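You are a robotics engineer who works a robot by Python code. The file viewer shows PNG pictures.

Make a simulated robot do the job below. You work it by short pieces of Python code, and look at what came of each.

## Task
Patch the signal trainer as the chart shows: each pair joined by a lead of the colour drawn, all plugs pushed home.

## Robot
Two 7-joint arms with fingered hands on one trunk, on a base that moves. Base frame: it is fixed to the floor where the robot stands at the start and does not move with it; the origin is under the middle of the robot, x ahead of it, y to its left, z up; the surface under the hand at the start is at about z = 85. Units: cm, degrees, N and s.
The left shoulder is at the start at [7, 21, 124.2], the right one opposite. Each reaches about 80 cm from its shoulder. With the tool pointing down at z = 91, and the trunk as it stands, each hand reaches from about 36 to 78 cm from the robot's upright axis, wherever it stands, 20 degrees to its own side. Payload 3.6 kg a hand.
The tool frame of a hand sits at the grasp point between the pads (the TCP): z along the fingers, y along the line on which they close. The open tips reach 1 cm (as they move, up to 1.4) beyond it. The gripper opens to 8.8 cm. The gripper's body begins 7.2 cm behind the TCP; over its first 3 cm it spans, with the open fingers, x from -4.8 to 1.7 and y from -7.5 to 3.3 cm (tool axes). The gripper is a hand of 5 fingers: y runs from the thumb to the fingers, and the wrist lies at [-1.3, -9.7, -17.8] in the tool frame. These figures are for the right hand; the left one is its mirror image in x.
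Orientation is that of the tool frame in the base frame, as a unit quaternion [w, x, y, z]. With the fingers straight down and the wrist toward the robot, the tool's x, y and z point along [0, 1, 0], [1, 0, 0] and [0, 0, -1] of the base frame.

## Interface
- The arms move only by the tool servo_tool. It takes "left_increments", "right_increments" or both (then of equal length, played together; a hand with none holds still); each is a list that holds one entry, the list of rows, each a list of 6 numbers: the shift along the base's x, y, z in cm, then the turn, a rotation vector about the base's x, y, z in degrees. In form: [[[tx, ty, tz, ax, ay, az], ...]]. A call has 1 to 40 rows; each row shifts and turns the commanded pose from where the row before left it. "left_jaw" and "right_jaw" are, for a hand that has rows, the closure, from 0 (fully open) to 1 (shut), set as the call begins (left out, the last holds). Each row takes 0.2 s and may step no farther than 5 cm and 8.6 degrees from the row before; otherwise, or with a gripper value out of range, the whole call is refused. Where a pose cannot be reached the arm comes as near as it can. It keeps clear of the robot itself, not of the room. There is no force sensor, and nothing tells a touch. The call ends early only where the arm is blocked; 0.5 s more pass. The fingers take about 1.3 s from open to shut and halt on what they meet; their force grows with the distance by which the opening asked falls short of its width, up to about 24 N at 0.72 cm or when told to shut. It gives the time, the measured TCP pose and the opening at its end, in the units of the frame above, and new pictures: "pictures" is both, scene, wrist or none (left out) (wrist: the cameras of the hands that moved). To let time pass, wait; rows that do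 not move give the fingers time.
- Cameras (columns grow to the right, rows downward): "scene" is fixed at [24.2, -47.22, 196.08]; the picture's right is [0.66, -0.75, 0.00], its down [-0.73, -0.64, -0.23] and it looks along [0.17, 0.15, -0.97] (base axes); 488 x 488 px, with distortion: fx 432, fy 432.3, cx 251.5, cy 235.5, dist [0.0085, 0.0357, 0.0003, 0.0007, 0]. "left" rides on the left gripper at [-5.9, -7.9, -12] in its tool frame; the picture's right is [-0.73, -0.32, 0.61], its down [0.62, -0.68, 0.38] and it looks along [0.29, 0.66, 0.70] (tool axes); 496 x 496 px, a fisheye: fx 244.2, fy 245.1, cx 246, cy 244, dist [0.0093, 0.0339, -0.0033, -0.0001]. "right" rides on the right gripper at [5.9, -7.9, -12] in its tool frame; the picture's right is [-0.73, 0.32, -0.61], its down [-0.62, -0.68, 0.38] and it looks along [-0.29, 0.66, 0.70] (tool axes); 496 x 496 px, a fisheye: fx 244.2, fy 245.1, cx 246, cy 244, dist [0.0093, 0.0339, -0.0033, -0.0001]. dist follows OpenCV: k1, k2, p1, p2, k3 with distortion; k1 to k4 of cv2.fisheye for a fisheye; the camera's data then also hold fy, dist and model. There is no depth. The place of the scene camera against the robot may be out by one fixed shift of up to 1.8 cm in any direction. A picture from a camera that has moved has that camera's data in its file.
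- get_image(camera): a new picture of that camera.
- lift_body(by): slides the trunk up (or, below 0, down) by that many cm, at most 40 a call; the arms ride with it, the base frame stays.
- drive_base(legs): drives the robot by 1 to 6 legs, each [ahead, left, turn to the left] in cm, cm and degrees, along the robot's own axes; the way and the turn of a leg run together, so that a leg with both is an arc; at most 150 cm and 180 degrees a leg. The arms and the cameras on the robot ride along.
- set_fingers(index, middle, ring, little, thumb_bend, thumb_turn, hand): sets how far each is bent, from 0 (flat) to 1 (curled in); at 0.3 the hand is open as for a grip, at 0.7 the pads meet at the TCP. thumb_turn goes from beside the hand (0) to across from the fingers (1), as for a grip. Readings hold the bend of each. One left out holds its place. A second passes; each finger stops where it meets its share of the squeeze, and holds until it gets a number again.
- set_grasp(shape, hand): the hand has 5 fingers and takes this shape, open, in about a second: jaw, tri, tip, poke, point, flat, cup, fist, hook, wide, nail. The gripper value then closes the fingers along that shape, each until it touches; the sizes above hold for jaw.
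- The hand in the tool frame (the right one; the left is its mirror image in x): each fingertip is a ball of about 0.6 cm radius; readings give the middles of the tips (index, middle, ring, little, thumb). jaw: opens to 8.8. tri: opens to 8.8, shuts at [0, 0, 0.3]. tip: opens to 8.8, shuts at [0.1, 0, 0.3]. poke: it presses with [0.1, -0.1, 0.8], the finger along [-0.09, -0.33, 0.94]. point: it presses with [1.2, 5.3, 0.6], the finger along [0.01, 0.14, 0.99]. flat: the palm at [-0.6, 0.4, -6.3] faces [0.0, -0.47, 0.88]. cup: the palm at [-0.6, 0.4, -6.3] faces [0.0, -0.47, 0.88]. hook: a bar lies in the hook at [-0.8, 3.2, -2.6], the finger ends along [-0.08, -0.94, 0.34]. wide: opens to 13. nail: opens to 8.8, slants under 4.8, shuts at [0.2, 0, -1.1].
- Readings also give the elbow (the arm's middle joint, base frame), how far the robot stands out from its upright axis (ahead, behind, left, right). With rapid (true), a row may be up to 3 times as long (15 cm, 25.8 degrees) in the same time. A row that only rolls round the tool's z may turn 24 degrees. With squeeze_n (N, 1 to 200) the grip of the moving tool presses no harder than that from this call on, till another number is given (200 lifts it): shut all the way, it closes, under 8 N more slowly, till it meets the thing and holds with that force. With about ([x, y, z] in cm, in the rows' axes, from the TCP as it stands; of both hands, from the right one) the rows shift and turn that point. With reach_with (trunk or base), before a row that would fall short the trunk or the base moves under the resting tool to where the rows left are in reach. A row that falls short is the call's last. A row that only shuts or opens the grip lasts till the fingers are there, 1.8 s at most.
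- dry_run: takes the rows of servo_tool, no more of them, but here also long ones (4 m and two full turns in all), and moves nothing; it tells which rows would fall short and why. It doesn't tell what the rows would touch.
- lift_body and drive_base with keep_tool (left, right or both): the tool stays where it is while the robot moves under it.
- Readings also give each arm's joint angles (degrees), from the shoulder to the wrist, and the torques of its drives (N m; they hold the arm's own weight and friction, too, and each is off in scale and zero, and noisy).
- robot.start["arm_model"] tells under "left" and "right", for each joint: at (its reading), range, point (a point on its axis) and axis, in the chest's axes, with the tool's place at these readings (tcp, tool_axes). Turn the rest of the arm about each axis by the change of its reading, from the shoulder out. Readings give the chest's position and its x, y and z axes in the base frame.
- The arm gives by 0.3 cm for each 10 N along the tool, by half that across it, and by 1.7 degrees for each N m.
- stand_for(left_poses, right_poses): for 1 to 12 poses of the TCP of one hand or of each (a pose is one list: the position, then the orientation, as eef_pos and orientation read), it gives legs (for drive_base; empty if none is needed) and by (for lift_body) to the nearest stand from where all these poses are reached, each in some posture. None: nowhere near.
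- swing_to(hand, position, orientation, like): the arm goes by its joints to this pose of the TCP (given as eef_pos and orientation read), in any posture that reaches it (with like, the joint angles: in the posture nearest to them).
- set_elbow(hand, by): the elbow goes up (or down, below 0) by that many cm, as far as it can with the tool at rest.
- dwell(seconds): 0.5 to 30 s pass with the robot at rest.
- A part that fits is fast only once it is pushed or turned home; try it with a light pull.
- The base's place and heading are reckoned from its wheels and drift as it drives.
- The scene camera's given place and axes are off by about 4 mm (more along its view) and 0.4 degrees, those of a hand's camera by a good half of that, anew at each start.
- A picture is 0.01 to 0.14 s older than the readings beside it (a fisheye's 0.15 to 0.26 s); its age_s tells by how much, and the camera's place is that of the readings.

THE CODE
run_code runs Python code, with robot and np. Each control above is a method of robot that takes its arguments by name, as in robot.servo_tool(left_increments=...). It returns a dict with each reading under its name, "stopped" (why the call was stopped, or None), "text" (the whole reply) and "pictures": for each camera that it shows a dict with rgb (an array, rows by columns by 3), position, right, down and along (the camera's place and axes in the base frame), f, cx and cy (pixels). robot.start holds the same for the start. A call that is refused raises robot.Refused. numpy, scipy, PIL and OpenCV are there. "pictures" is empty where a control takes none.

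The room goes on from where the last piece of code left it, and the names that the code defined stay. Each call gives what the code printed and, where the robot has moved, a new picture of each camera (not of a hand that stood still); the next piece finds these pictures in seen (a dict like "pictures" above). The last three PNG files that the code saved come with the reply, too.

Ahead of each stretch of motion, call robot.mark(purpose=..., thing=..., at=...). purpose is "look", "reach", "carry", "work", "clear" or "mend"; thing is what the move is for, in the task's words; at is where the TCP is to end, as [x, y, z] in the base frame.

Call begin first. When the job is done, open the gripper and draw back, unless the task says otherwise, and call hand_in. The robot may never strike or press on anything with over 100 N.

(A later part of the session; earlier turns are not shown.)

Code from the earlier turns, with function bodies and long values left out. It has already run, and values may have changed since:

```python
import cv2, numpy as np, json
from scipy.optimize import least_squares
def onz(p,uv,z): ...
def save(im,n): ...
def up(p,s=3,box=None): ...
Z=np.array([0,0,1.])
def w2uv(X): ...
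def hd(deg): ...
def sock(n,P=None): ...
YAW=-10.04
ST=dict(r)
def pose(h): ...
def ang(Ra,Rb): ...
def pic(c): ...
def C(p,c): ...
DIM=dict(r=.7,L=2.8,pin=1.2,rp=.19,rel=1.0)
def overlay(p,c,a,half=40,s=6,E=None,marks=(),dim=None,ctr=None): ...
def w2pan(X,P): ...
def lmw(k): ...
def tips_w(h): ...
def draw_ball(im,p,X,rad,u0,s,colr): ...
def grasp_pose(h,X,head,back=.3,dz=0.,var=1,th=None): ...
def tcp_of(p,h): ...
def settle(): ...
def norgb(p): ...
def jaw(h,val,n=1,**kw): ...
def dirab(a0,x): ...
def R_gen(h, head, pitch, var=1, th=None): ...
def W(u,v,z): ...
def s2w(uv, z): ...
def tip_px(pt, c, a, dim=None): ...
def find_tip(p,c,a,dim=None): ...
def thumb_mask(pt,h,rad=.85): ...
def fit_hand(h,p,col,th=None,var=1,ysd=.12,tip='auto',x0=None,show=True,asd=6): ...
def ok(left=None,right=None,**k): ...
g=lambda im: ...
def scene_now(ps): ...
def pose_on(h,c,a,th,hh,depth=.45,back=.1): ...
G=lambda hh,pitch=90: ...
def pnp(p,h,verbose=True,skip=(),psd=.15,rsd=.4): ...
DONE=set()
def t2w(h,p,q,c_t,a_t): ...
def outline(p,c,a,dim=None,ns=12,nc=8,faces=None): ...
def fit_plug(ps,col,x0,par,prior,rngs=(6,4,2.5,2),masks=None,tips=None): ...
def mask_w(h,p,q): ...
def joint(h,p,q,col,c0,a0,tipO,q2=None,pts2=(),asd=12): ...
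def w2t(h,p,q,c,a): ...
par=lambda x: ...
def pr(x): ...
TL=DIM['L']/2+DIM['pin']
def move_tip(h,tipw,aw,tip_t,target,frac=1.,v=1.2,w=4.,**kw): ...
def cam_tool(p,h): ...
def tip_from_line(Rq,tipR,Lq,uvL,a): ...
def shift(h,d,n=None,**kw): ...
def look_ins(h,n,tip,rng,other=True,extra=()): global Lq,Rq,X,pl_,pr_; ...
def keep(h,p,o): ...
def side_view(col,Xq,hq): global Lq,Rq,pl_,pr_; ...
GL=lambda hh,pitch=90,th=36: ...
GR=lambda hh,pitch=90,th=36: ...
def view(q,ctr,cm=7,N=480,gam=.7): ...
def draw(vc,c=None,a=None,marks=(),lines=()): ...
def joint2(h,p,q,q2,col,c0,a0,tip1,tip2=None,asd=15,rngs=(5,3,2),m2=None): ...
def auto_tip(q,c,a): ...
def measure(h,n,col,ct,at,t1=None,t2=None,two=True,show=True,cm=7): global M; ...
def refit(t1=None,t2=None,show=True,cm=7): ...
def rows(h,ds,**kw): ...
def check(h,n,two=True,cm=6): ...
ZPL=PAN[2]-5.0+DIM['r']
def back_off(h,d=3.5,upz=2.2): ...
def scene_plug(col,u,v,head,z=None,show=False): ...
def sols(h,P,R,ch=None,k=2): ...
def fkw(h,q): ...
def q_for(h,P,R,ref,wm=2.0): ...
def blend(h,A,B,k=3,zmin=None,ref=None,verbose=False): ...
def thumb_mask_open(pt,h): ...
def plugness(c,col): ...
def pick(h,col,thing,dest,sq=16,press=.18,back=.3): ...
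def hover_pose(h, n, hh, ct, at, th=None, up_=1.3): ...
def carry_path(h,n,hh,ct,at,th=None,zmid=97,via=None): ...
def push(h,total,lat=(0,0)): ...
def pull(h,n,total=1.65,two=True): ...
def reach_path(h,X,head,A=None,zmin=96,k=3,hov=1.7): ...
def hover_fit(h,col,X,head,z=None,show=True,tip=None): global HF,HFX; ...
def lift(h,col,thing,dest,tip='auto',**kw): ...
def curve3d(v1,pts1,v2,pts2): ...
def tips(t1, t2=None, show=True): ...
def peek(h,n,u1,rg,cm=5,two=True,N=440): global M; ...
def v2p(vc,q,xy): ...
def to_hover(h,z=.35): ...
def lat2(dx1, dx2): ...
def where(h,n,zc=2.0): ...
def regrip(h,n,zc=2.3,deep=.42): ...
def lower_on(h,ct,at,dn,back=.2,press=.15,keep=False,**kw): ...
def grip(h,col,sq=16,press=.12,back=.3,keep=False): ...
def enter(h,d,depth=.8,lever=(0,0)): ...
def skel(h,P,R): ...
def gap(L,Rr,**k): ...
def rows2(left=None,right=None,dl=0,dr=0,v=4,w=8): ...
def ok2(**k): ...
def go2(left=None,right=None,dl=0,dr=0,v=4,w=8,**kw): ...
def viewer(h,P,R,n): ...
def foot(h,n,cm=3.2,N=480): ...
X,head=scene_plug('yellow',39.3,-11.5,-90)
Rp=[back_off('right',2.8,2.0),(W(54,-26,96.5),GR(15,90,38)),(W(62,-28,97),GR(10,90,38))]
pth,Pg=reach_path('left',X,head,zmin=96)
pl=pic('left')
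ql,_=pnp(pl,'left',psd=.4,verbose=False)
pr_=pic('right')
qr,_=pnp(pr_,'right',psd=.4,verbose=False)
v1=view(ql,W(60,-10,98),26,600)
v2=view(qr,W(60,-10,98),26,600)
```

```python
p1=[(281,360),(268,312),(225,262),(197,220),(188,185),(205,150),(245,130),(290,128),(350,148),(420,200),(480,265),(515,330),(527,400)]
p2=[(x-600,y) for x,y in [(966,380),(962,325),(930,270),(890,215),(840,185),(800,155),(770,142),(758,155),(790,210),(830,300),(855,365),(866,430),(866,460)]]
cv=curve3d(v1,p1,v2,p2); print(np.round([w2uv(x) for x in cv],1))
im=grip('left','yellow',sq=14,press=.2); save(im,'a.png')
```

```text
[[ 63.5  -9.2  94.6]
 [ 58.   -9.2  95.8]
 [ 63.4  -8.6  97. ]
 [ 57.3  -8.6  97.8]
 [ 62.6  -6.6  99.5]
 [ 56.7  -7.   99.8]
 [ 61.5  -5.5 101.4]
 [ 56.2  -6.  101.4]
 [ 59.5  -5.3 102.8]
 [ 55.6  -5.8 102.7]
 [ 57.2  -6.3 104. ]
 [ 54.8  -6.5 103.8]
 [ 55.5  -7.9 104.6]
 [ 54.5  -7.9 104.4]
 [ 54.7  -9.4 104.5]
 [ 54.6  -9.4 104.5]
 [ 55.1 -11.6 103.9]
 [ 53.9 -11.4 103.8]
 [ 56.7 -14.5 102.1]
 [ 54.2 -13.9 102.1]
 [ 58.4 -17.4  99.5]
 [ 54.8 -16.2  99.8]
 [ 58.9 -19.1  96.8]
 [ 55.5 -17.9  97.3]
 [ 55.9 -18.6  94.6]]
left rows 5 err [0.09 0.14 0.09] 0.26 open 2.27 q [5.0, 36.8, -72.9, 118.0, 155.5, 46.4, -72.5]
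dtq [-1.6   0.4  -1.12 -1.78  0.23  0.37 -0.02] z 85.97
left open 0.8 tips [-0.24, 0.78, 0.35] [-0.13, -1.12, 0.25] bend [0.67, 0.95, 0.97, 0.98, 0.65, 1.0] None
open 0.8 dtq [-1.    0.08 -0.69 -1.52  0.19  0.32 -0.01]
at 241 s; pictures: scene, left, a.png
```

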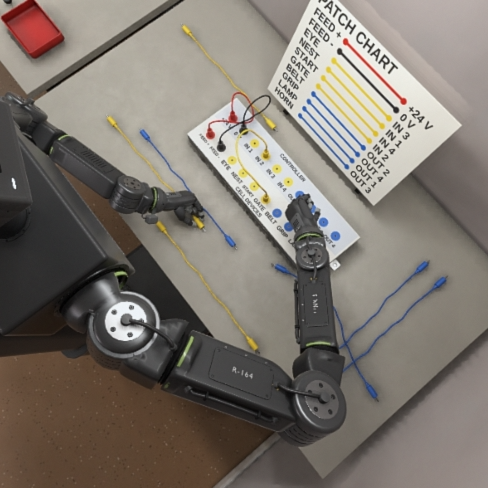

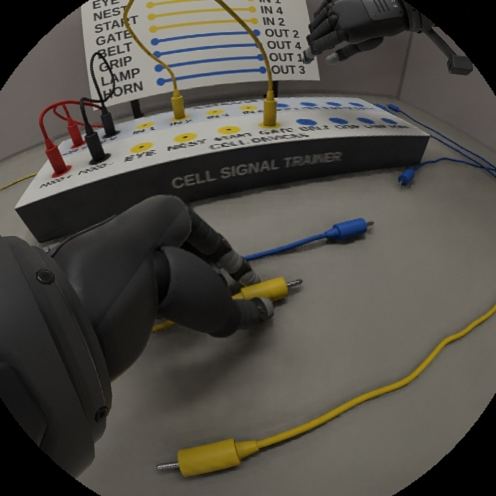

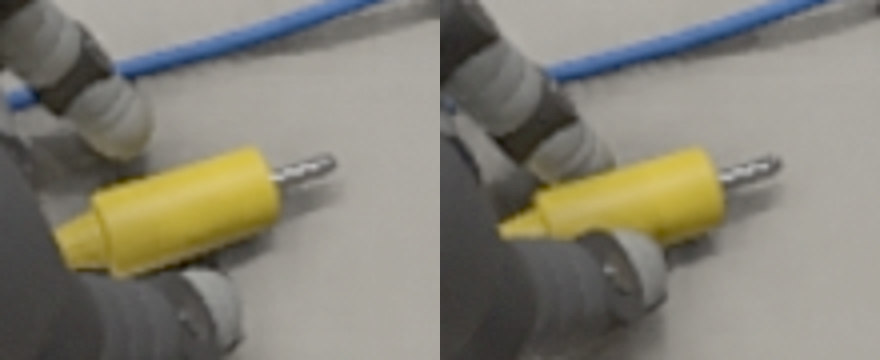

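```python
ct,at=lift('left','yellow','yellow lead to IN1','IN1',squeeze_n=14)
for u,v,hh in ((41,19,115),(42,17,120),(40,16,110),(39,13,100),(40,13,115)):
    print(u,v,hh,sols('right',*grasp_pose('right',W(u,v,ZPL),hh+YAW)))
```

```text
open 0.84
in hand c [-0.36 -0.13  0.59] a [-0.77 -0.04  0.63] dang [-1.19 -2.5 ] n 25 rms 0.31 | ahead 0.48, outward 0.02, y -0.11 sd [0.04 0.07 0.12 0.94 0.66] tip [301.91 280.65]
41 19 115 [[30, -4, -88, 77, 5, -37, 86, 19], [7, -11, -59, 77, -174, 39, -135, -10]]
42 17 120 [[36, -1, -92, 78, 14, -32, 82, 22], [12, -6, -61, 78, -162, 40, -141, 2]]
40 16 110 [[29, 1, -90, 85, -4, -42, 96, 24], [48, -3, -112, 85, 176, 44, -54, -12]]
39 13 100 [[21, 5, -87, 93, -16, -51, 103, 28], [7, 3, -71, 93, 163, 46, -96, 1]]
40 13 115 [[27, 7, -86, 90, 4, -39, 84, 30], [-14, -16, -36, 90, -169, 46, -171, -5]]
at 242 s; pictures: scene, left, a.png
```

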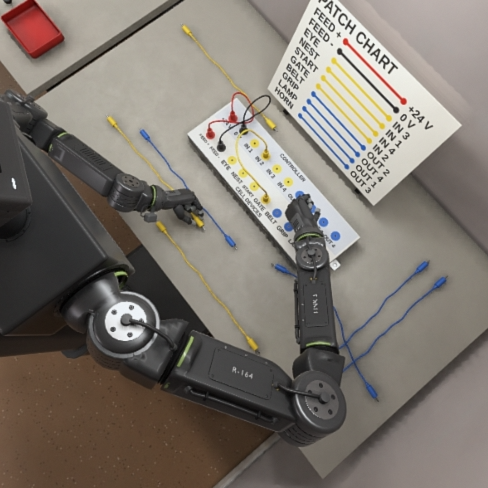

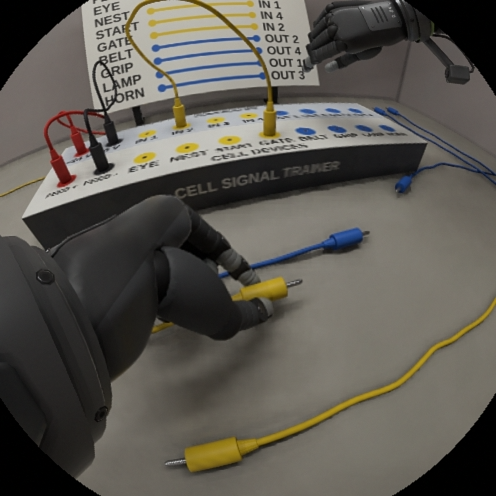

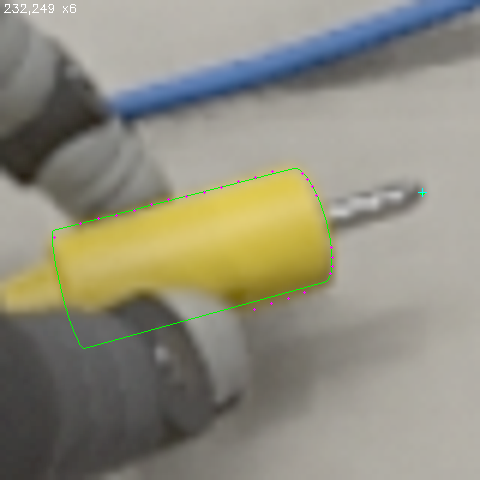

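```python
print(ang(pose('left')[1],GL(90,0,38)))
B=hover_pose('left','IN1',18,ct,at,39,1.2); print(w2uv(B[0]))
Lp=[(W(40,-19,89),GL(88,5,38)),(W(41.5,-26,91),GL(78,20,38)),(W(45,-19,95),GL(52,52,38)),(W(50,-9.5,96.3),GL(28,80,38)),(W(57,-6.2,95.6),GL(19,90,39)),B]
for P,R in Lp: print(sols('left',P,R))
ok2(left=Lp,v=3.2,w=7)
```

```text
1.8146673225630496
[63.35 -4.96 94.73]
[[-15, 8, -49, 116, -16, -53, 60, 28], [-1, 17, -63, 116, 163, 58, -100, 1]]
[[-5, -7, -56, 105, -22, -70, 48, 11], [-11, -12, -51, 105, 155, 67, -140, 9]]
[[94, -12, -130, 113, 36, -71, 106, 10], [94, -12, -130, 113, -144, 71, -74, 10]]
[[-12, 0, -39, 124, -22, -63, -41, 18], [-12, 0, -39, 124, 158, 63, 139, 6]]
[[-6, 4, -29, 118, -5, -51, -59, 26], [36, 34, -79, 118, 167, 59, -175, -3]]
[[14, 19, -42, 106, 0, -47, -37, 34], [86, 21, -135, 106, 171, 55, -121, -7]]
rows 23 gap [29, 28, 26, 24, 21, 18, 17, 16, 15, 15, 14, 14, 14, 14, 15, 15, 16, 17, 17, 18, 18, 18, 19, 19]
left hand would fall short: row 9, 10, 11, 12, 19, 20, 21, 22 (row 9: the arm would meet the robot's body; short by 0.5 cm and 3.0 degrees; another posture of the arm reaches the last pose; with reach_with the robot looks for a place from which the rows are in reach)
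at 242 s; pictures: scene
```

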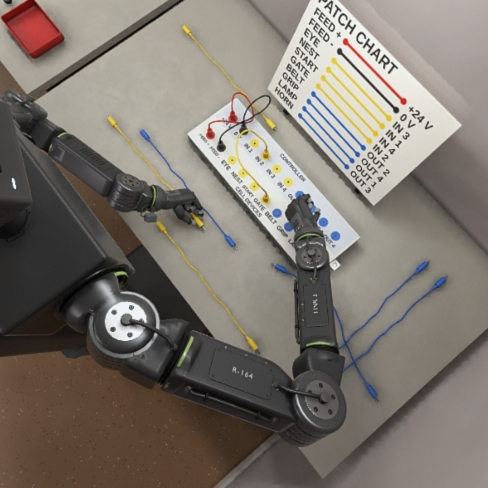

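```python
am=robot.start['arm_model']['left']; print([ (j['range']) for j in am['joints']] if 'joints' in am else am.keys())
print(ST['left_joint angles'],w2uv(np.array(ST['left_elbow'])))
A=(W(41,-24,90),GL(95,5,38)); Bm=(W(52,-8.5,96.3),GL(22,88,38))
print(sols('left',*A),sols('left',*Bm))
def jpath(h,qa,qb,A,B,k=5,mix=.5,zmin=None):
    qa=np.array(qa,float); qb=np.array(qb,float); ea=A[0]-fkw(h,qa)[0]; eb=B[0]-fkw(h,qb)[0]; out=[]
    for t in np.linspace(0,1,k+2)[1:-1]:
        P,R=fkw(h,qa+(qb-qa)*t); L=A[0]+(B[0]-A[0])*t; P=P+ea*(1-t)+eb*t; P=L+mix*(P-L)
        if zmin is not None: P[2]=max(P[2],zmin)
        out.append((P,R))
    return out
q0=np.array(ST['left_joint angles']); qb=q_for('left',*Bm,np.array([60,20,-110,110,-7,-53,40]),wm=.5); print(qb)
for P,R in jpath('left',q0,qb,pose('left'),Bm,7,1): print(w2uv(P),'pin',w2uv(R@at),'z',w2uv(R[:,2]))
```

```text
dict_keys(['at', 'range', 'point', 'axis', 'slides', 'tcp', 'tool_axes'])
[5.8, 37.5, -73.2, 120.8, 157.1, 48.8, -73.6] [ 21.42  28.58 105.19]
[[-9, 1, -57, 108, -29, -59, 75, 22], [-22, -9, -46, 108, 150, 51, -122, 14]] [[-14, 1, -35, 123, -18, -53, -53, 21], [4, 19, -54, 123, 159, 62, 157, 5]]
[  59.52   27.13 -109.74  123.19  -12.29  -78.38   31.86]
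[ 41.14 -16.88  95.36] pin [-0.24 -0.95  0.2 ] z [ 0.09 -0.81 -0.58]
[ 37.4  -21.07 101.09] pin [-0.57 -0.79  0.23] z [-0.05 -0.89 -0.45]
[ 31.64 -22.69 102.04] pin [-0.84 -0.54  0.06] z [-0.26 -0.82 -0.51]
[ 27.9  -21.6   98.51] pin [-0.94 -0.28 -0.21] z [-0.33 -0.61 -0.72]
[ 28.91 -18.57  93.2 ] pin [-0.87 -0.06 -0.48] z [-0.19 -0.33 -0.92]
[ 34.89 -14.75  89.63] pin [-0.69  0.07 -0.72] z [ 0.11 -0.06 -0.99]
[ 43.68 -11.23  90.47] pin [-0.41  0.1  -0.91] z [ 0.45  0.15 -0.88]
at 242 s; pictures: none, as the robot has not moved
```

```python
print(am['range'])
def wpath(h,qa,qb,pts,ts,A=None,B=None):
    # waypoints at given places whose wrist angles follow the blend from qa to qb
    qa=np.array(qa,float); qb=np.array(qb,float); out=[]
    for P,t in zip(pts,ts):
        q=qa+(qb-qa)*t
        f=lambda x:np.r_[(fkw(h,np.r_[x,q[4:]])[0]-P)/.1,(x-q[:4])/[30,20,10,30]]
        x=least_squares(f,q[:4]).x; qq=np.r_[x,q[4:]]; out.append((P,fkw(h,qq)[1])); print(w2uv(P),np.round(qq))
    return out
qb=q_for('left',*Bm,np.array([40,20,-90,120,-7,-60,10]),wm=.5); print(qb)
pts=[W(40,-18,90),W(40,-25,93),W(39,-25,95),W(40,-22,96),W(43,-17,96.3),W(47,-12.5,96.3)]; ts=[.08,.22,.38,.52,.68,.84]
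Lp=wpath('left',q0,qb,pts,ts)
for P,R in Lp: print(w2uv(P),'pin',w2uv(R@at),'z',w2uv(R[:,2]))
Lp=Lp+[Bm,(W(58,-6.2,95.6),GL(19,90,39)),B]
ok2(left=Lp,v=3.2,w=7)
```

```text
[[-66.0, 170.0], [-23.0, 147.0], [-147.0, 147.0], [2.0, 144.0], [-164.0, 164.0], [-81.0, 81.0], [-172.0, 172.0]]
[ 35.25  29.95 -85.11 123.19 -17.77 -72.5    9.51]
[ 40. -18.  90.] [  6.  29. -75. 114. 143.  39. -67.]
[ 40. -25.  93.] [ 11.  21. -77. 104. 119.  22. -55.]
[ 39. -25.  95.] [ 19.  25. -78. 105.  91.   3. -42.]
[ 40. -22.  96.] [ 28.  30. -78. 111.  66. -14. -30.]
[ 43.  -17.   96.3] [ 36.  34. -80. 121.  38. -34. -17.]
[ 47.  -12.5  96.3] [ 38.  35. -82. 127.  10. -53.  -4.]
[ 40. -18.  90.] pin [-0.11 -0.98  0.14] z [ 0.08 -0.75 -0.66]
[ 40. -25.  93.] pin [-0.39 -0.9   0.19] z [ 0.06 -0.84 -0.54]
[ 39. -25.  95.] pin [-0.7  -0.71 -0.08] z [-0.03 -0.8  -0.6 ]
[ 40. -22.  96.] pin [-0.76 -0.45 -0.47] z [ 0.03 -0.64 -0.77]
[ 43.  -17.   96.3] pin [-0.55 -0.18 -0.82] z [ 0.29 -0.36 -0.89]
[ 47.  -12.5  96.3] pin [-0.28 -0.03 -0.96] z [ 0.56 -0.05 -0.82]
rows 31 gap [29, 28, 26, 24, 22, 20, 18, 18, 18, 18, 18, 18, 17, 17, 17, 18, 18, 18, 18, 18, 18, 18, 18, 18, 18, 18, 18, 17, 18, 18, 19, 19]
left hand would fall short: row 23, 24, 25, 26 (row 23: joint 3, 5 at its end (1 is at the shoulder); short by 1.4 cm and 7.0 degrees; another posture of the arm reaches the last pose; with reach_with the robot looks for a place from which the rows are in reach)
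at 242 s; pictures: scene
```

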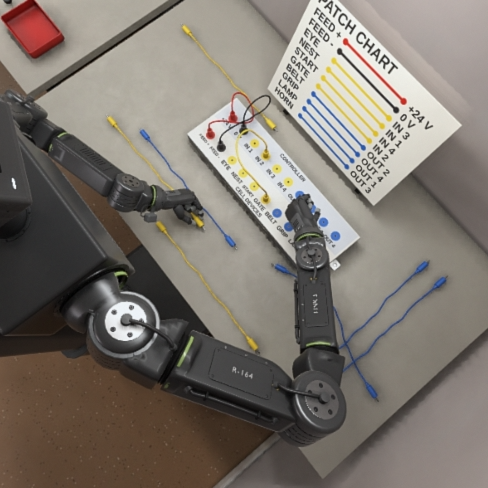

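```python
def wp_q(h,P,q):
    q=np.array(q,float); f=lambda x:np.r_[(fkw(h,np.r_[x,q[4:]])[0]-P)/.1,(x-q[:4])/[40,30,3,40]]
    x=least_squares(f,q[:4]).x; return (P,fkw(h,np.r_[x,q[4:]])[1])
def dryt(**k):
    a,N,d=rows2(**k)
    if N>40: return 'long'
    t=robot.dry_run(**a)['text']; return ('OK %d'%N) if 'every' in t else ' '.join(l for l in t.split('\n') if 'short' in l)[:110]
cands={}
for q3 in (-60,-75,-90,-105):
    for c5 in (120,90):
        wr=[(145,38,-66),((145+c5)/2,20,-58),(c5,0,-42+(90-c5)*.6),(c5*.72,-18,-30+(90-c5)*.45),(38,-36,-17),(10,-53,-4)]
        L=[wp_q('left',P,[20,28,-73+(q3+73)*min(1,(i+1)/3),110,*w]) for i,(P,w) in enumerate(zip(pts,wr))]+[Bm,(W(58,-6.2,95.6),GL(19,90,39)),B]
        cands[q3,c5]=L; print(q3,c5,dryt(left=L,v=3.2,w=7))
```

```text
-60 120 OK 32
-60 90 OK 31
-75 120 OK 32
-75 90 OK 31
-90 120 OK 33
-90 90 left hand would fall short: row 24, 25, 26, 27, 28 (row 24: joint 3, 5 at its end (1 is at the shoulder); shor
-105 120 OK 36
-105 90 left hand would fall short: row 24, 25, 26, 27, 29, 30 (row 24: joint 3, 5 at its end (1 is at the shoulder);
at 242 s; pictures: scene
```

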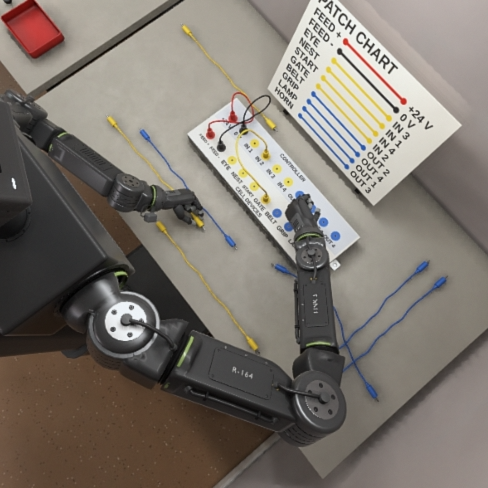

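```python
Lp=cands[-75,120][:-2]
print([round(skel('left',P,R)[:,2].min(),1) for P,R in Lp],[np.round(w2uv(R@at),2).tolist() for P,R in Lp]); print(dryt(left=Lp,v=3.2,w=7))
go2(left=Lp,v=3.2,w=7)
p=pic('left'); ct,at,xt,im=fit_hand('left',p,'yellow',show=False); save(g(im),'a.png')
```

```text
[np.float64(90.0), np.float64(93.0), np.float64(95.0), np.float64(96.0), np.float64(96.3), np.float64(96.3), np.float64(96.3)] [[-0.08, -0.98, 0.18], [-0.33, -0.89, 0.32], [-0.69, -0.72, 0.11], [-0.82, -0.45, -0.35], [-0.57, -0.22, -0.79], [-0.33, -0.12, -0.94], [-0.03, 0.04, -1.0]]
OK 28
left rows 28 err [-0.16 -0.27  0.02] 0.6 open 0.55 q [14.6, 25.3, -64.7, 124.0, -20.6, -66.1, -9.8]
in hand c [-0.41 -0.12  0.56] a [-0.85 -0.01  0.52] dang [ 6.39 -0.41] n 20 rms 0.46 | ahead 0.51, outward 0.03, y -0.11 sd [0.03 0.06 0.1  1.13 0.76] tip [302.33 275.6 ]
at 249 s; pictures: scene, left, a.png
```

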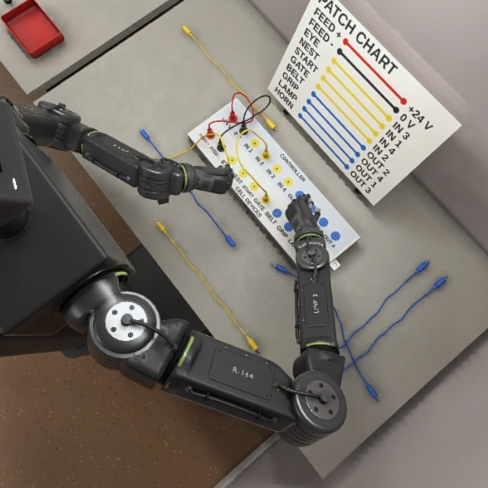

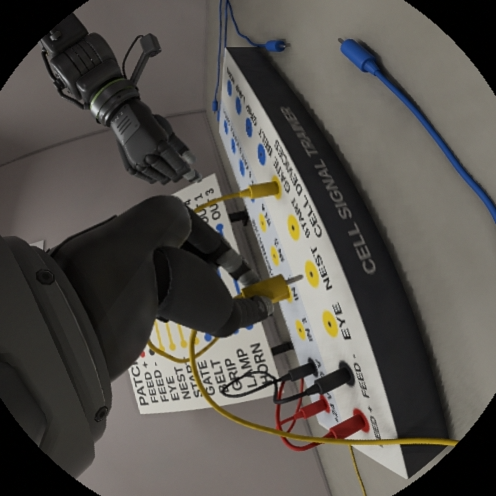

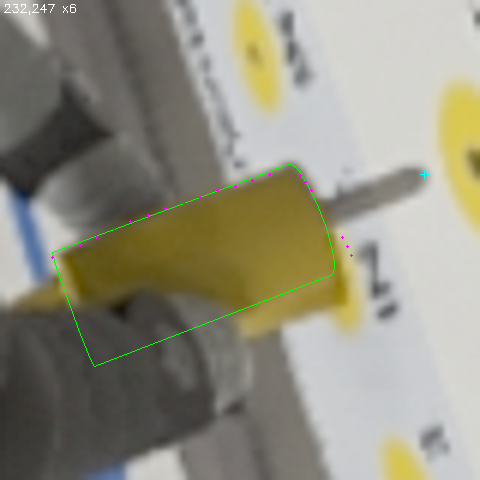

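```python
B=hover_pose('left','IN1',18,ct,at,35,1.0)
Lp=[(W(58,-6.3,95.5),GL(19,90,36)),B]
print(dryt(left=Lp,v=2.2,w=7)); go2(left=Lp,v=2.2,w=7)
ct,at=measure('left','IN1','yellow',ct,at)
```

```text
OK 8
left rows 8 err [-0.04  0.15 -0.06] 0.38 open 0.66 q [25.7, 29.4, -60.8, 106.4, -9.8, -46.1, -13.1]
IN1 tip-socket [-0.15  0.31  0.91] axis [-0.01  0.01 -1.  ] tilt 1 | tool [-0.53 -0.2   0.44] [-0.82 -0.    0.57] n 41 rms 0.44 socks 10 11 open 0.66 tq [9.14, 0.56, 5.29, 4.32, -0.46, 0.57, -0.03] t 250.8
at 251 s; pictures: scene, left, a.png
```

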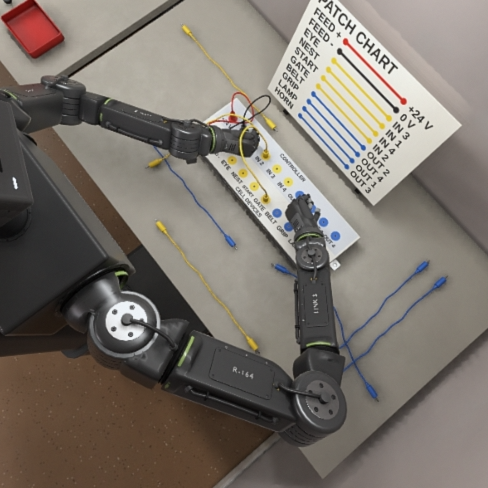

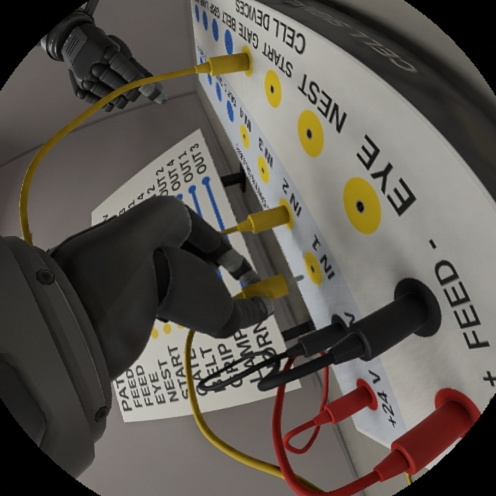

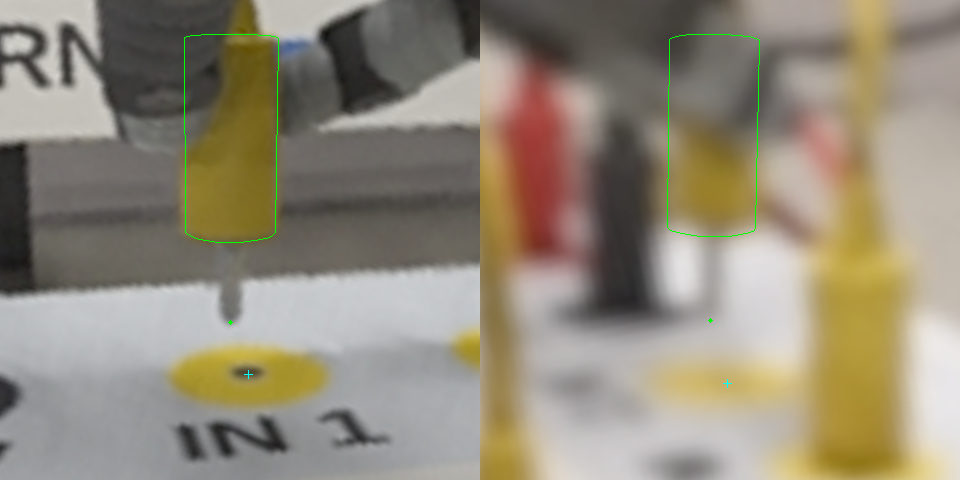

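```python
tips((230,322),(712,318))
robot.mark(purpose='work',thing='yellow plug into IN1',at=[float(x) for x in sock('IN1')+[0,0,1.5]])
to_hover('left',.3); peek('left','IN1',M['t1'],M['rg'])
```

```text
tip-socket [-0.11  0.3   0.9 ] range 16.45 [303.13 276.1 ]
IN1 tip-socket [-0.02  0.13  0.48] socks 9 10 open 0.66 tq [9.33, -0.34, 5.09, 3.73, -0.46, 0.78, 0.02] t 251.8
at 252 s; pictures: scene, left, a.png
```

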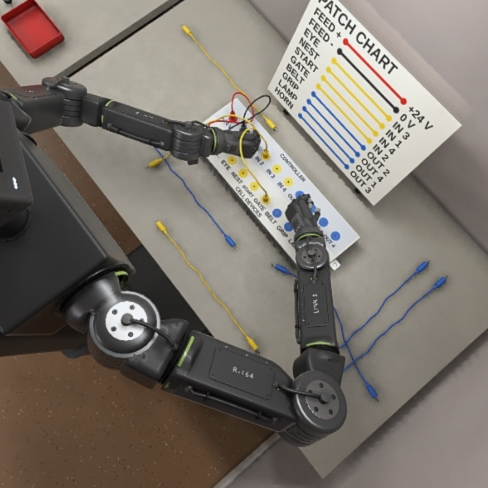

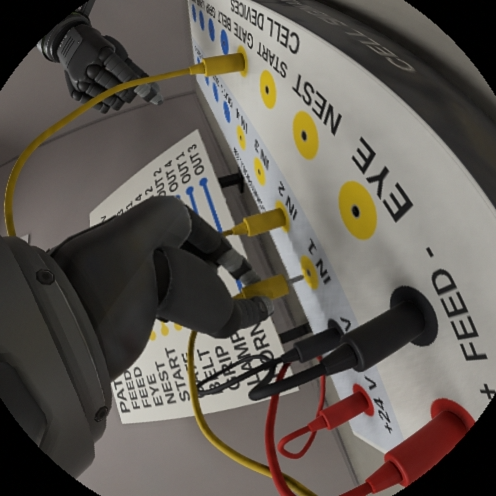

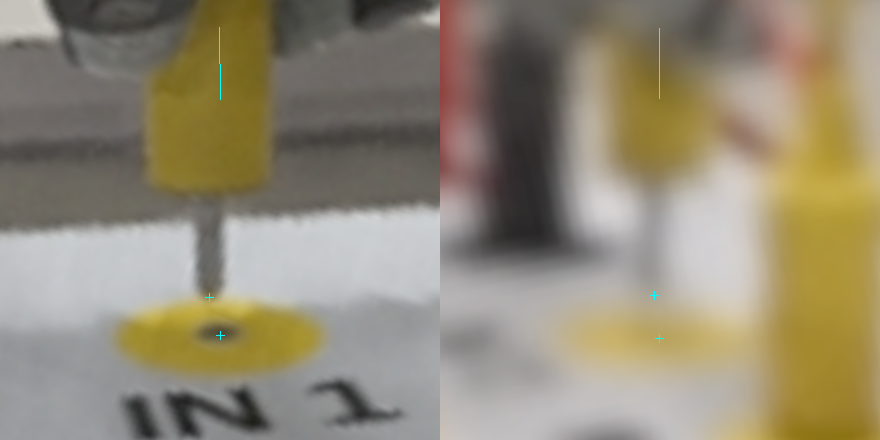

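```python
t0=np.array(ST['left_joint torques'])
enter('left',np.r_[lat2(-10,-7),-.48],depth=.85)
im=check('left','IN1'); print(np.array(ST['left_joint torques'])-t0); save(im,'a.png')
```

```text
corr uv [ 0.04 -0.13]
IN1 open 0.67 tq [7.91, 0.59, 4.18, 2.99, -0.23, 0.14, 0.08] z 92.93 t 253.3
[-1.42  0.93 -0.91 -0.74  0.23 -0.64  0.06]
at 254 s; pictures: scene, left, a.png
```

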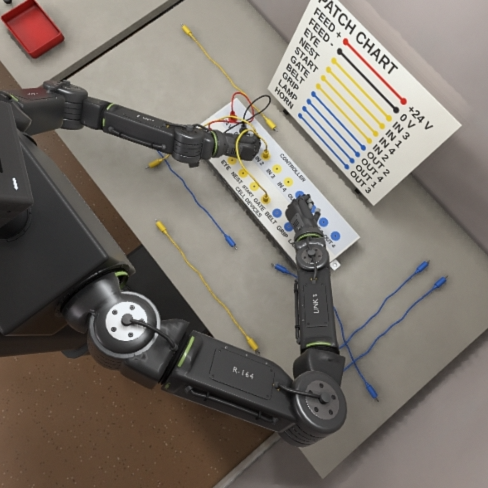

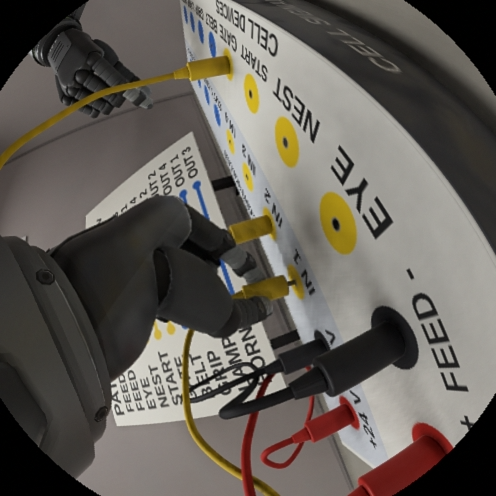

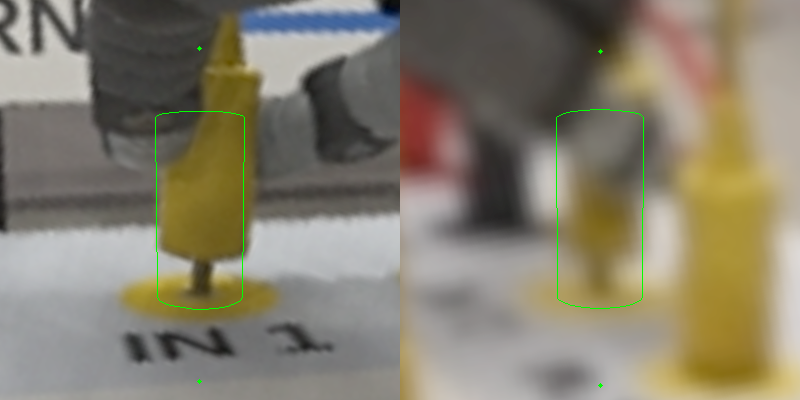

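```python
push('left',1.9,lat=(0,.2))
im=check('left','IN1'); print(np.array(ST['left_joint torques'])-t0); save(np.vstack([im,foot('left','IN1',N=400)]),'a.png')
```

```text
IN1 open 0.3 tq [1.96, 3.69, 1.48, -2.62, 1.17, -1.39, 0.26] z 91.62 t 255.0
[-7.37  4.03 -3.61 -6.35  1.63 -2.17  0.24]
at 255 s; pictures: scene, left, a.png
```

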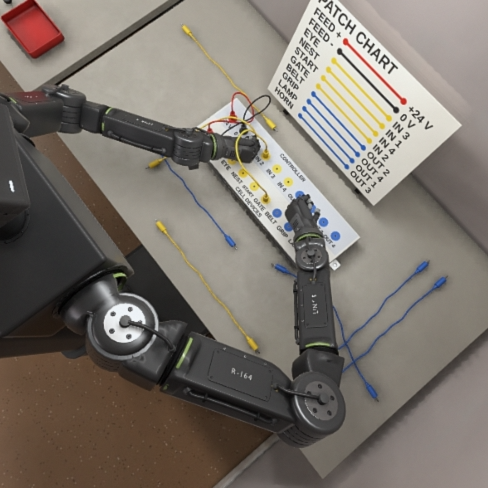

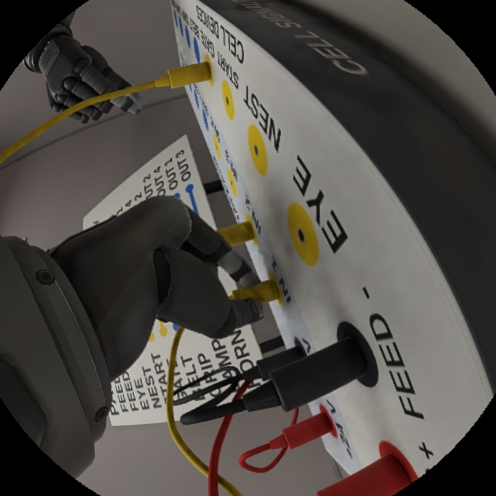

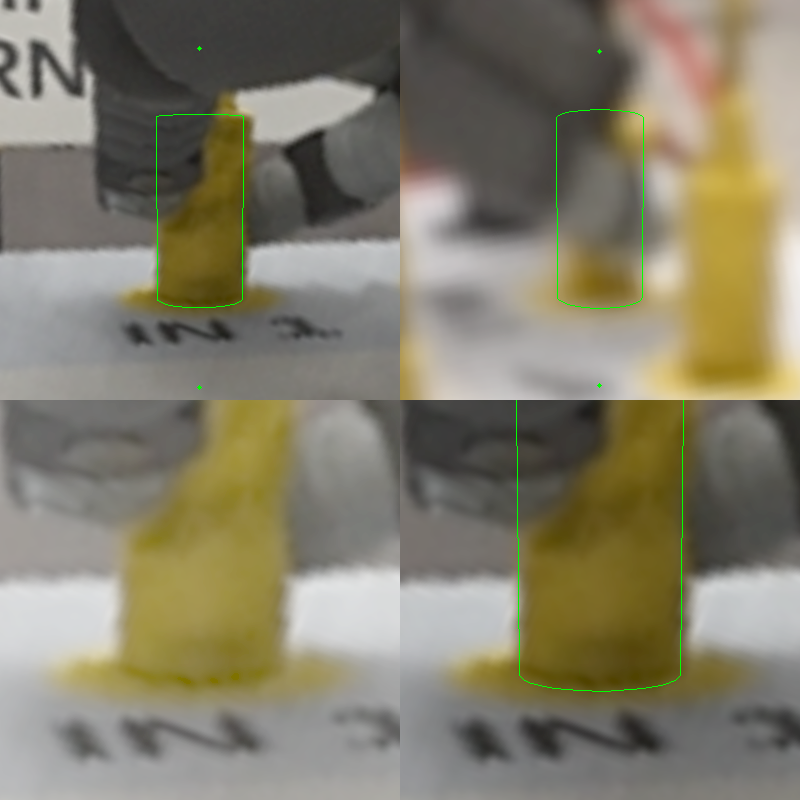

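```python
im=pull('left','IN1',1.5); print(np.array(ST['left_joint torques'])-t0); save(np.vstack([im,foot('left','IN1',N=400)]),'a.png')
Sc=scene_now(pic('scene')); save(up(Sc,6,(130,95,290,215)),'b.png')
```

```text
IN1 open 0.35 tq [13.34, 1.14, 7.94, 5.03, -1.39, 0.64, -0.22] z 92.11 t 256.2
[ 4.01  1.48  2.85  1.3  -0.93 -0.14 -0.24]
at 256 s; pictures: scene, left, a.png, b.png
```

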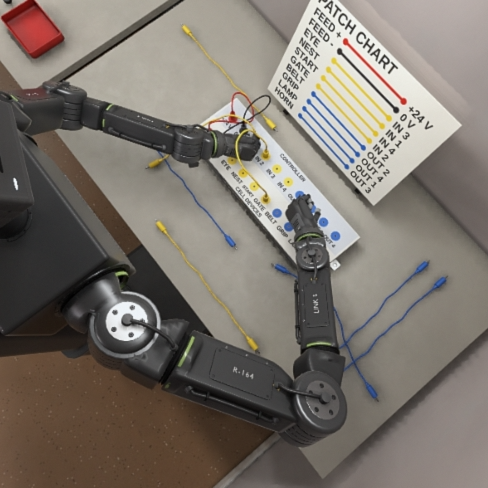

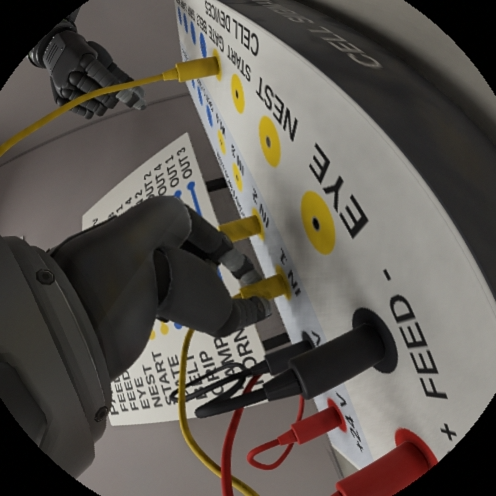

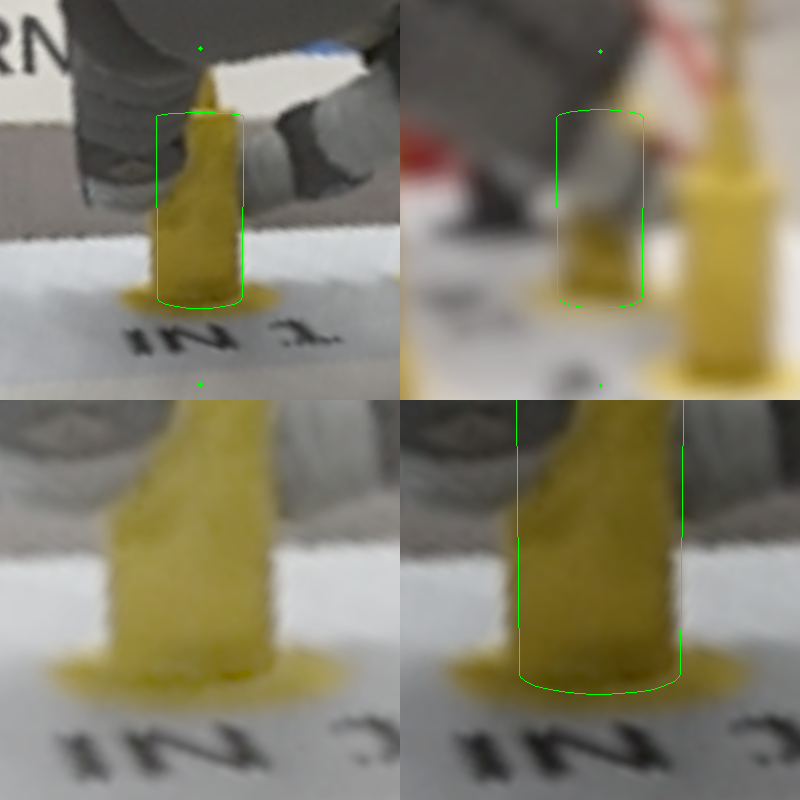

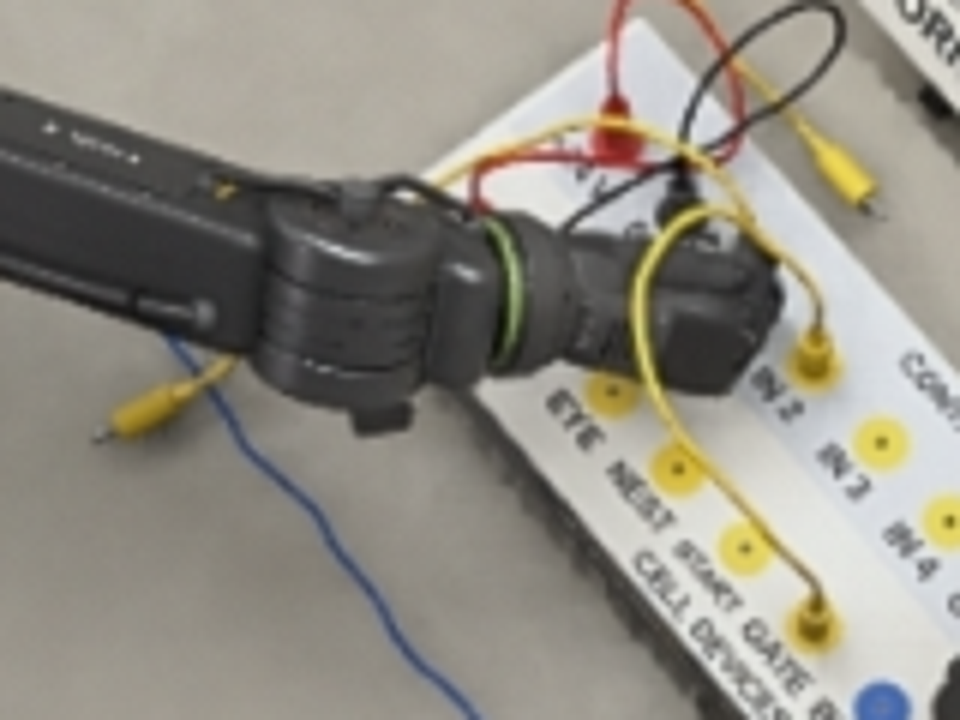

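```python
DONE.add('IN1')
a=w2uv(s2w((130+150/6-.5,95+410/6-.5),ZPL)); b=w2uv(s2w((130+95/6-.5,95+440/6-.5),ZPL)); hh=np.degrees(np.arctan2(b[1]-a[1],b[0]-a[0])); print(a,b,hh)
X,head=scene_plug('yellow',a[0],a[1],hh,show=True)
for h in ('left','right'):
    for th in (38,30): print(h,th,sols(h,*grasp_pose(h,X,head,th=th)))
for h,G_ in (('left',GL),('right',GR)):
    for hh in (-10,10,20,35): print(h,hh,sols(h,sock('NEST')+2.5*Z,G_(hh,90,38)))
```

```text
[39.95  9.35 85.76] [37.16  9.74 85.76] 172.20976828431873
plug uvz [39.7   9.36 85.76] head(table) 171.3 n 34 rms 0.19 sd [0.04 0.03 0.02 1.88]
left 38 [[70, 42, -124, 85, 139, -59, -76, 22], [70, 42, -124, 85, -41, 59, 104, 22]]
left 30 [[63, 50, -112, 92, 124, -56, -71, 25], [63, 50, -112, 92, -56, 56, 109, 25]]
right 38 [[44, 0, -87, 65, 98, -50, -25, 23], [55, -1, -104, 65, -61, 39, 150, 22]]
right 30 [[44, 2, -89, 72, 86, -46, -17, 25], [66, -4, -121, 72, -51, 23, 151, 19]]
left -10 [[1, 17, -33, 110, 36, -44, -89, 34], [-3, 10, -26, 110, -143, 49, 82, 21]]
left 10 [[-3, 11, -37, 112, 0, -43, -56, 32], [62, 29, -114, 112, 162, 57, -147, 2]]
left 20 [[-1, 11, -43, 111, -19, -48, -36, 33], [12, 21, -59, 111, 159, 53, 165, 5]]
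left 35 [[-2, 2, -44, 107, -38, -55, -22, 25], [-7, -4, -38, 107, 141, 50, 150, 19]]
right -10 [[34, 33, -81, 113, -15, -49, 2, 31], [62, 30, -114, 113, 162, 56, -147, 2]]
right 10 [[58, 39, -106, 111, -16, -28, 16, 33], [-4, 10, -24, 111, -142, 50, 80, 22]]
right 20 [[57, 41, -102, 108, -1, -14, -5, 36], [18, 34, -53, 108, -128, 32, 95, 36]]
right 35 [[57, 42, -97, 101, 110, -12, -122, 43], [57, 42, -97, 101, -70, 12, 58, 43]]
at 256 s; pictures: a.png
```

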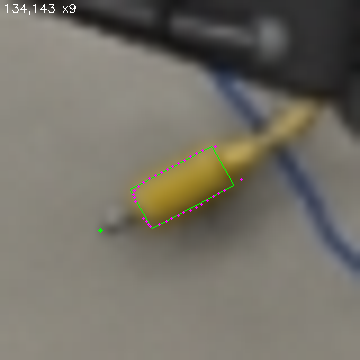

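```python
Pg,Rg=grasp_pose('left',X,head)
P,R=pose('left'); print(w2uv(P),ang(Rg,GL(head-YAW-180,0,38)))
Lp=[back_off('left',4.5,2.0),(W(50,-9,96.5),GL(16,88,36)),(W(42,-3,98.5),GL(4,55,38)),(W(40.3,7,93),GL(-7,12,38)),(Pg+1.7*Z,Rg)]
for P,R in Lp: print(sols('left',P,R), np.round([w2uv(s) for s in skel('left',P,R)[[1,4,5]]]).tolist())
print(dryt(left=Lp,v=3.6,w=7.5))
```

```text
[63.69 -4.94 92.11] 0.0
[[5, 16, -41, 111, -11, -45, -39, 33], [44, 33, -89, 111, 163, 56, -166, 1]] [[57.0, -9.0, 99.0], [43.0, -1.0, 105.0], [44.0, -3.0, 96.0]]
[[-22, -4, -31, 126, -10, -48, -71, 18], [10, 27, -63, 126, 159, 61, 164, 5]] [[48.0, -12.0, 101.0], [35.0, -3.0, 108.0], [35.0, -5.0, 99.0]]
[[4, 37, -38, 141, 38, -75, -33, 3], [4, 37, -38, 141, -142, 75, 147, 3]] [[43.0, -5.0, 104.0], [37.0, 6.0, 116.0], [32.0, 4.0, 108.0]]
[[78, 54, -119, 108, 123, -50, -61, 28], [78, 54, -119, 108, -57, 50, 119, 28]] [[44.0, 5.0, 97.0], [50.0, 16.0, 108.0], [41.0, 15.0, 106.0]]
[[73, 44, -125, 88, 139, -58, -74, 22], [73, 44, -125, 88, -41, 58, 106, 22]] [[44.0, 7.0, 90.0], [53.0, 17.0, 101.0], [44.0, 17.0, 101.0]]
OK 19
at 256 s; pictures: scene
```

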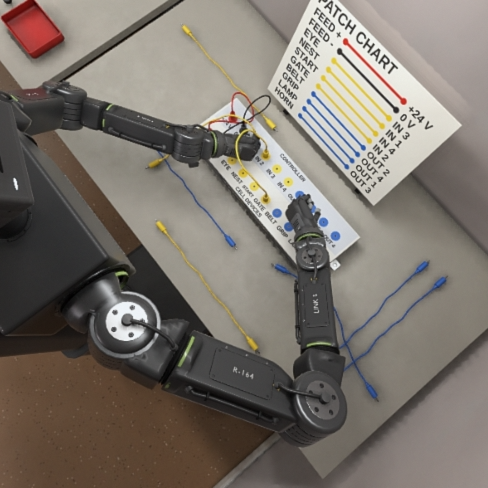

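```python
Lp=[back_off('left',4.5,2.0),(W(51,-8.6,96.3),GL(15,86,36)),(W(45,-2.5,97),GL(3,50,38)),(W(40.6,7,92.5),GL(-7,12,38)),(Pg+1.9*Z,Rg)]
print(dryt(left=Lp,v=3.2,w=7.5))
robot.mark(purpose='clear',thing='yellow plug in IN1',at=[float(x) for x in Lp[1][0]])
jaw('left',.71)
robot.mark(purpose='reach',thing='free plug of the yellow lead',at=[float(x) for x in Pg])
go2(left=Lp,v=3.2,w=7.5)
hover_fit('left','yellow',X,head)
```

```text
OK 19
left open 2.4 tips [0.11, 1.9, 0.37] [-0.03, -1.89, 0.27] bend [0.57, 0.93, 0.95, 0.97, 0.59, 1.0] None
left rows 19 err [-0.16  0.06 -0.04] 0.03 open 2.4 q [40.4, 49.0, -76.8, 89.3, 109.4, -77.6, -59.6]
plug [40.04  8.98 85.79] head 159.8 tool [1.45 0.36 1.33] n 12 rms 0.41 tip [285.65 297.24]
at 262 s; pictures: scene, left, a.png
```

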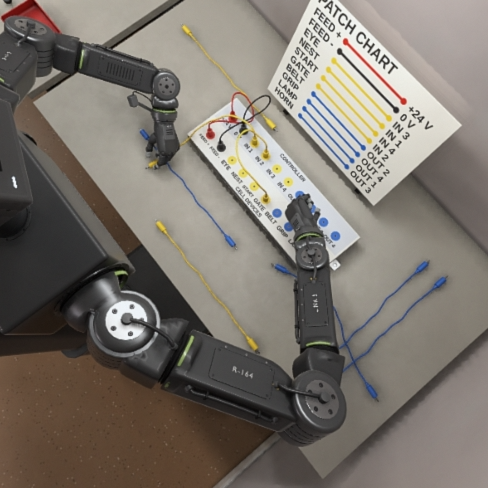

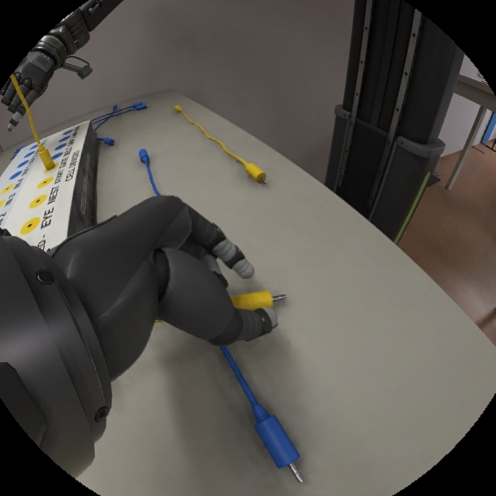

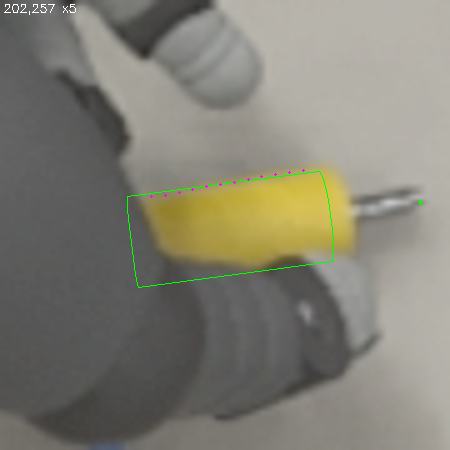

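```python
hover_fit('left','yellow',X,162+YAW,tip=(286.5,295.8))
Sc=scene_now(pic('scene')); save(up(Sc,8,(135,125,215,185)),'b.png')
```

```text
plug [39.92  8.98 85.73] head 161.6 tool [1.38 0.38 1.44] n 15 rms 0.43 tip [286.5 295.8]
at 262 s; pictures: a.png, b.png
```

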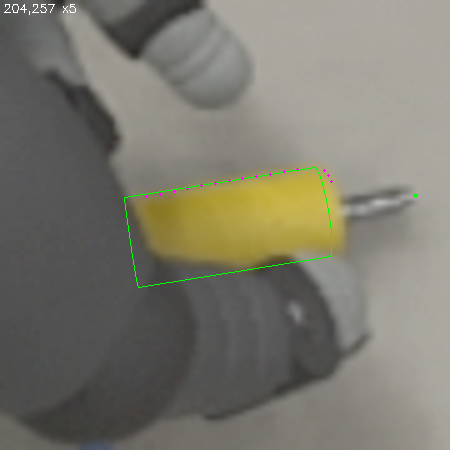

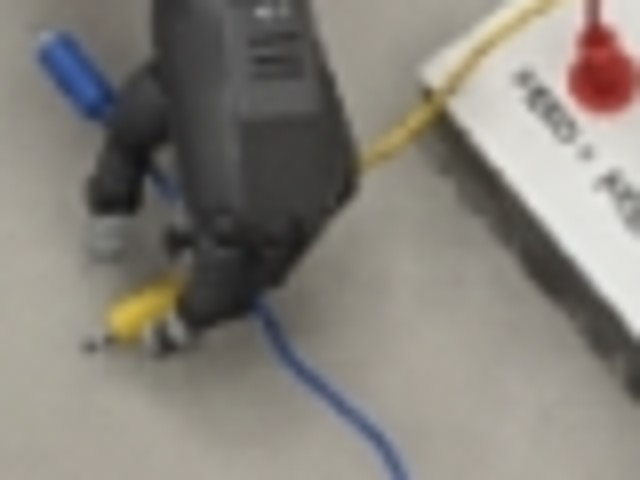

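```python
def hover_fit2(h,col,X,head,tip=None,hsd=2.):
    global HF
    p=pic(h); q=C(p,h); pt=cam_tool(p,h); tm=thumb_mask_open(pt,h)
    def par(x):
        s,c=np.sin(np.radians(x[4])),np.cos(np.radians(x[4])); return x[:3],c*hd(x[3])-s*Z,DIM
    def zlow(x):
        s,c=np.sin(np.radians(x[4])),np.cos(np.radians(x[4])); return x[2]-max(abs(s)*1.375+.65*c,s*TL+.19*c)
    x0=np.r_[X[:2],ZPL+.2,head,6]; pr=lambda x:np.r_[(x[:2]-x0[:2])/1.,(zlow(x)-(ZPL-.65))/.1,(x[3]-head)/hsd,(x[4]-3)/15]
    t=np.array(tip) if tip is not None else None
    if t is not None: x0[:2]=(onz(q,t,ZPL-.1)-TL*hd(head))[:2]
    x,info=fit_plug([q],col,x0,par,pr,rngs=(6,4,3,2),masks=[tm],tips=[t]); c,a,_=par(x)
    ct,at=w2t(h,p,q,c,a); dn=w2t(h,p,q,c,-Z)[1]; print('plug',w2uv(c),'head %.1f dip %.1f'%(x[3]-YAW,x[4]),'tool',ct,at,'n',info['n'],'rms',info['rms'])
    save(g(overlay(q,c,a,45,5,info['E'][0])),'a.png'); HF=(ct,at,dn); return c,a
c,a=hover_fit2('left','yellow',X,head,tip=(286.5,295.8))
```

```text
plug [39.89  9.16 86.  ] head 167.6 dip 9.6 tool [1.18 0.2  1.27] [-0.67 -0.06  0.74] n 18 rms 0.29
at 262 s; pictures: a.png
```

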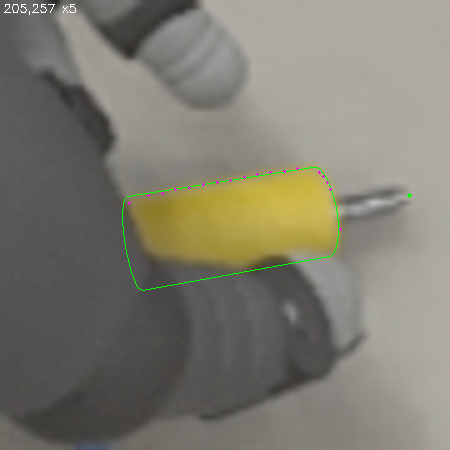

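```python
im=grip('left','yellow',sq=14,press=.15,back=.2,keep=True); save(im,'a.png')
```

```text
left rows 4 err [-0.11 -0.05 -0.05] 0.22 open 2.4 q [45.3, 47.0, -85.3, 85.2, 113.2, -73.7, -62.9]
dtq [ 0.05 -1.11 -0.44 -0.08  0.02 -0.04 -0.01] z 86.15
left open 0.67 tips [-0.25, 0.9, 0.37] [0.1, -1.02, 0.14] bend [0.67, 0.98, 0.99, 1.0, 0.67, 1.0] None
open 0.67 dtq [ 0.32 -0.97 -0.23 -0.33  0.09 -0.05 -0.09]
at 267 s; pictures: scene, left, a.png
```

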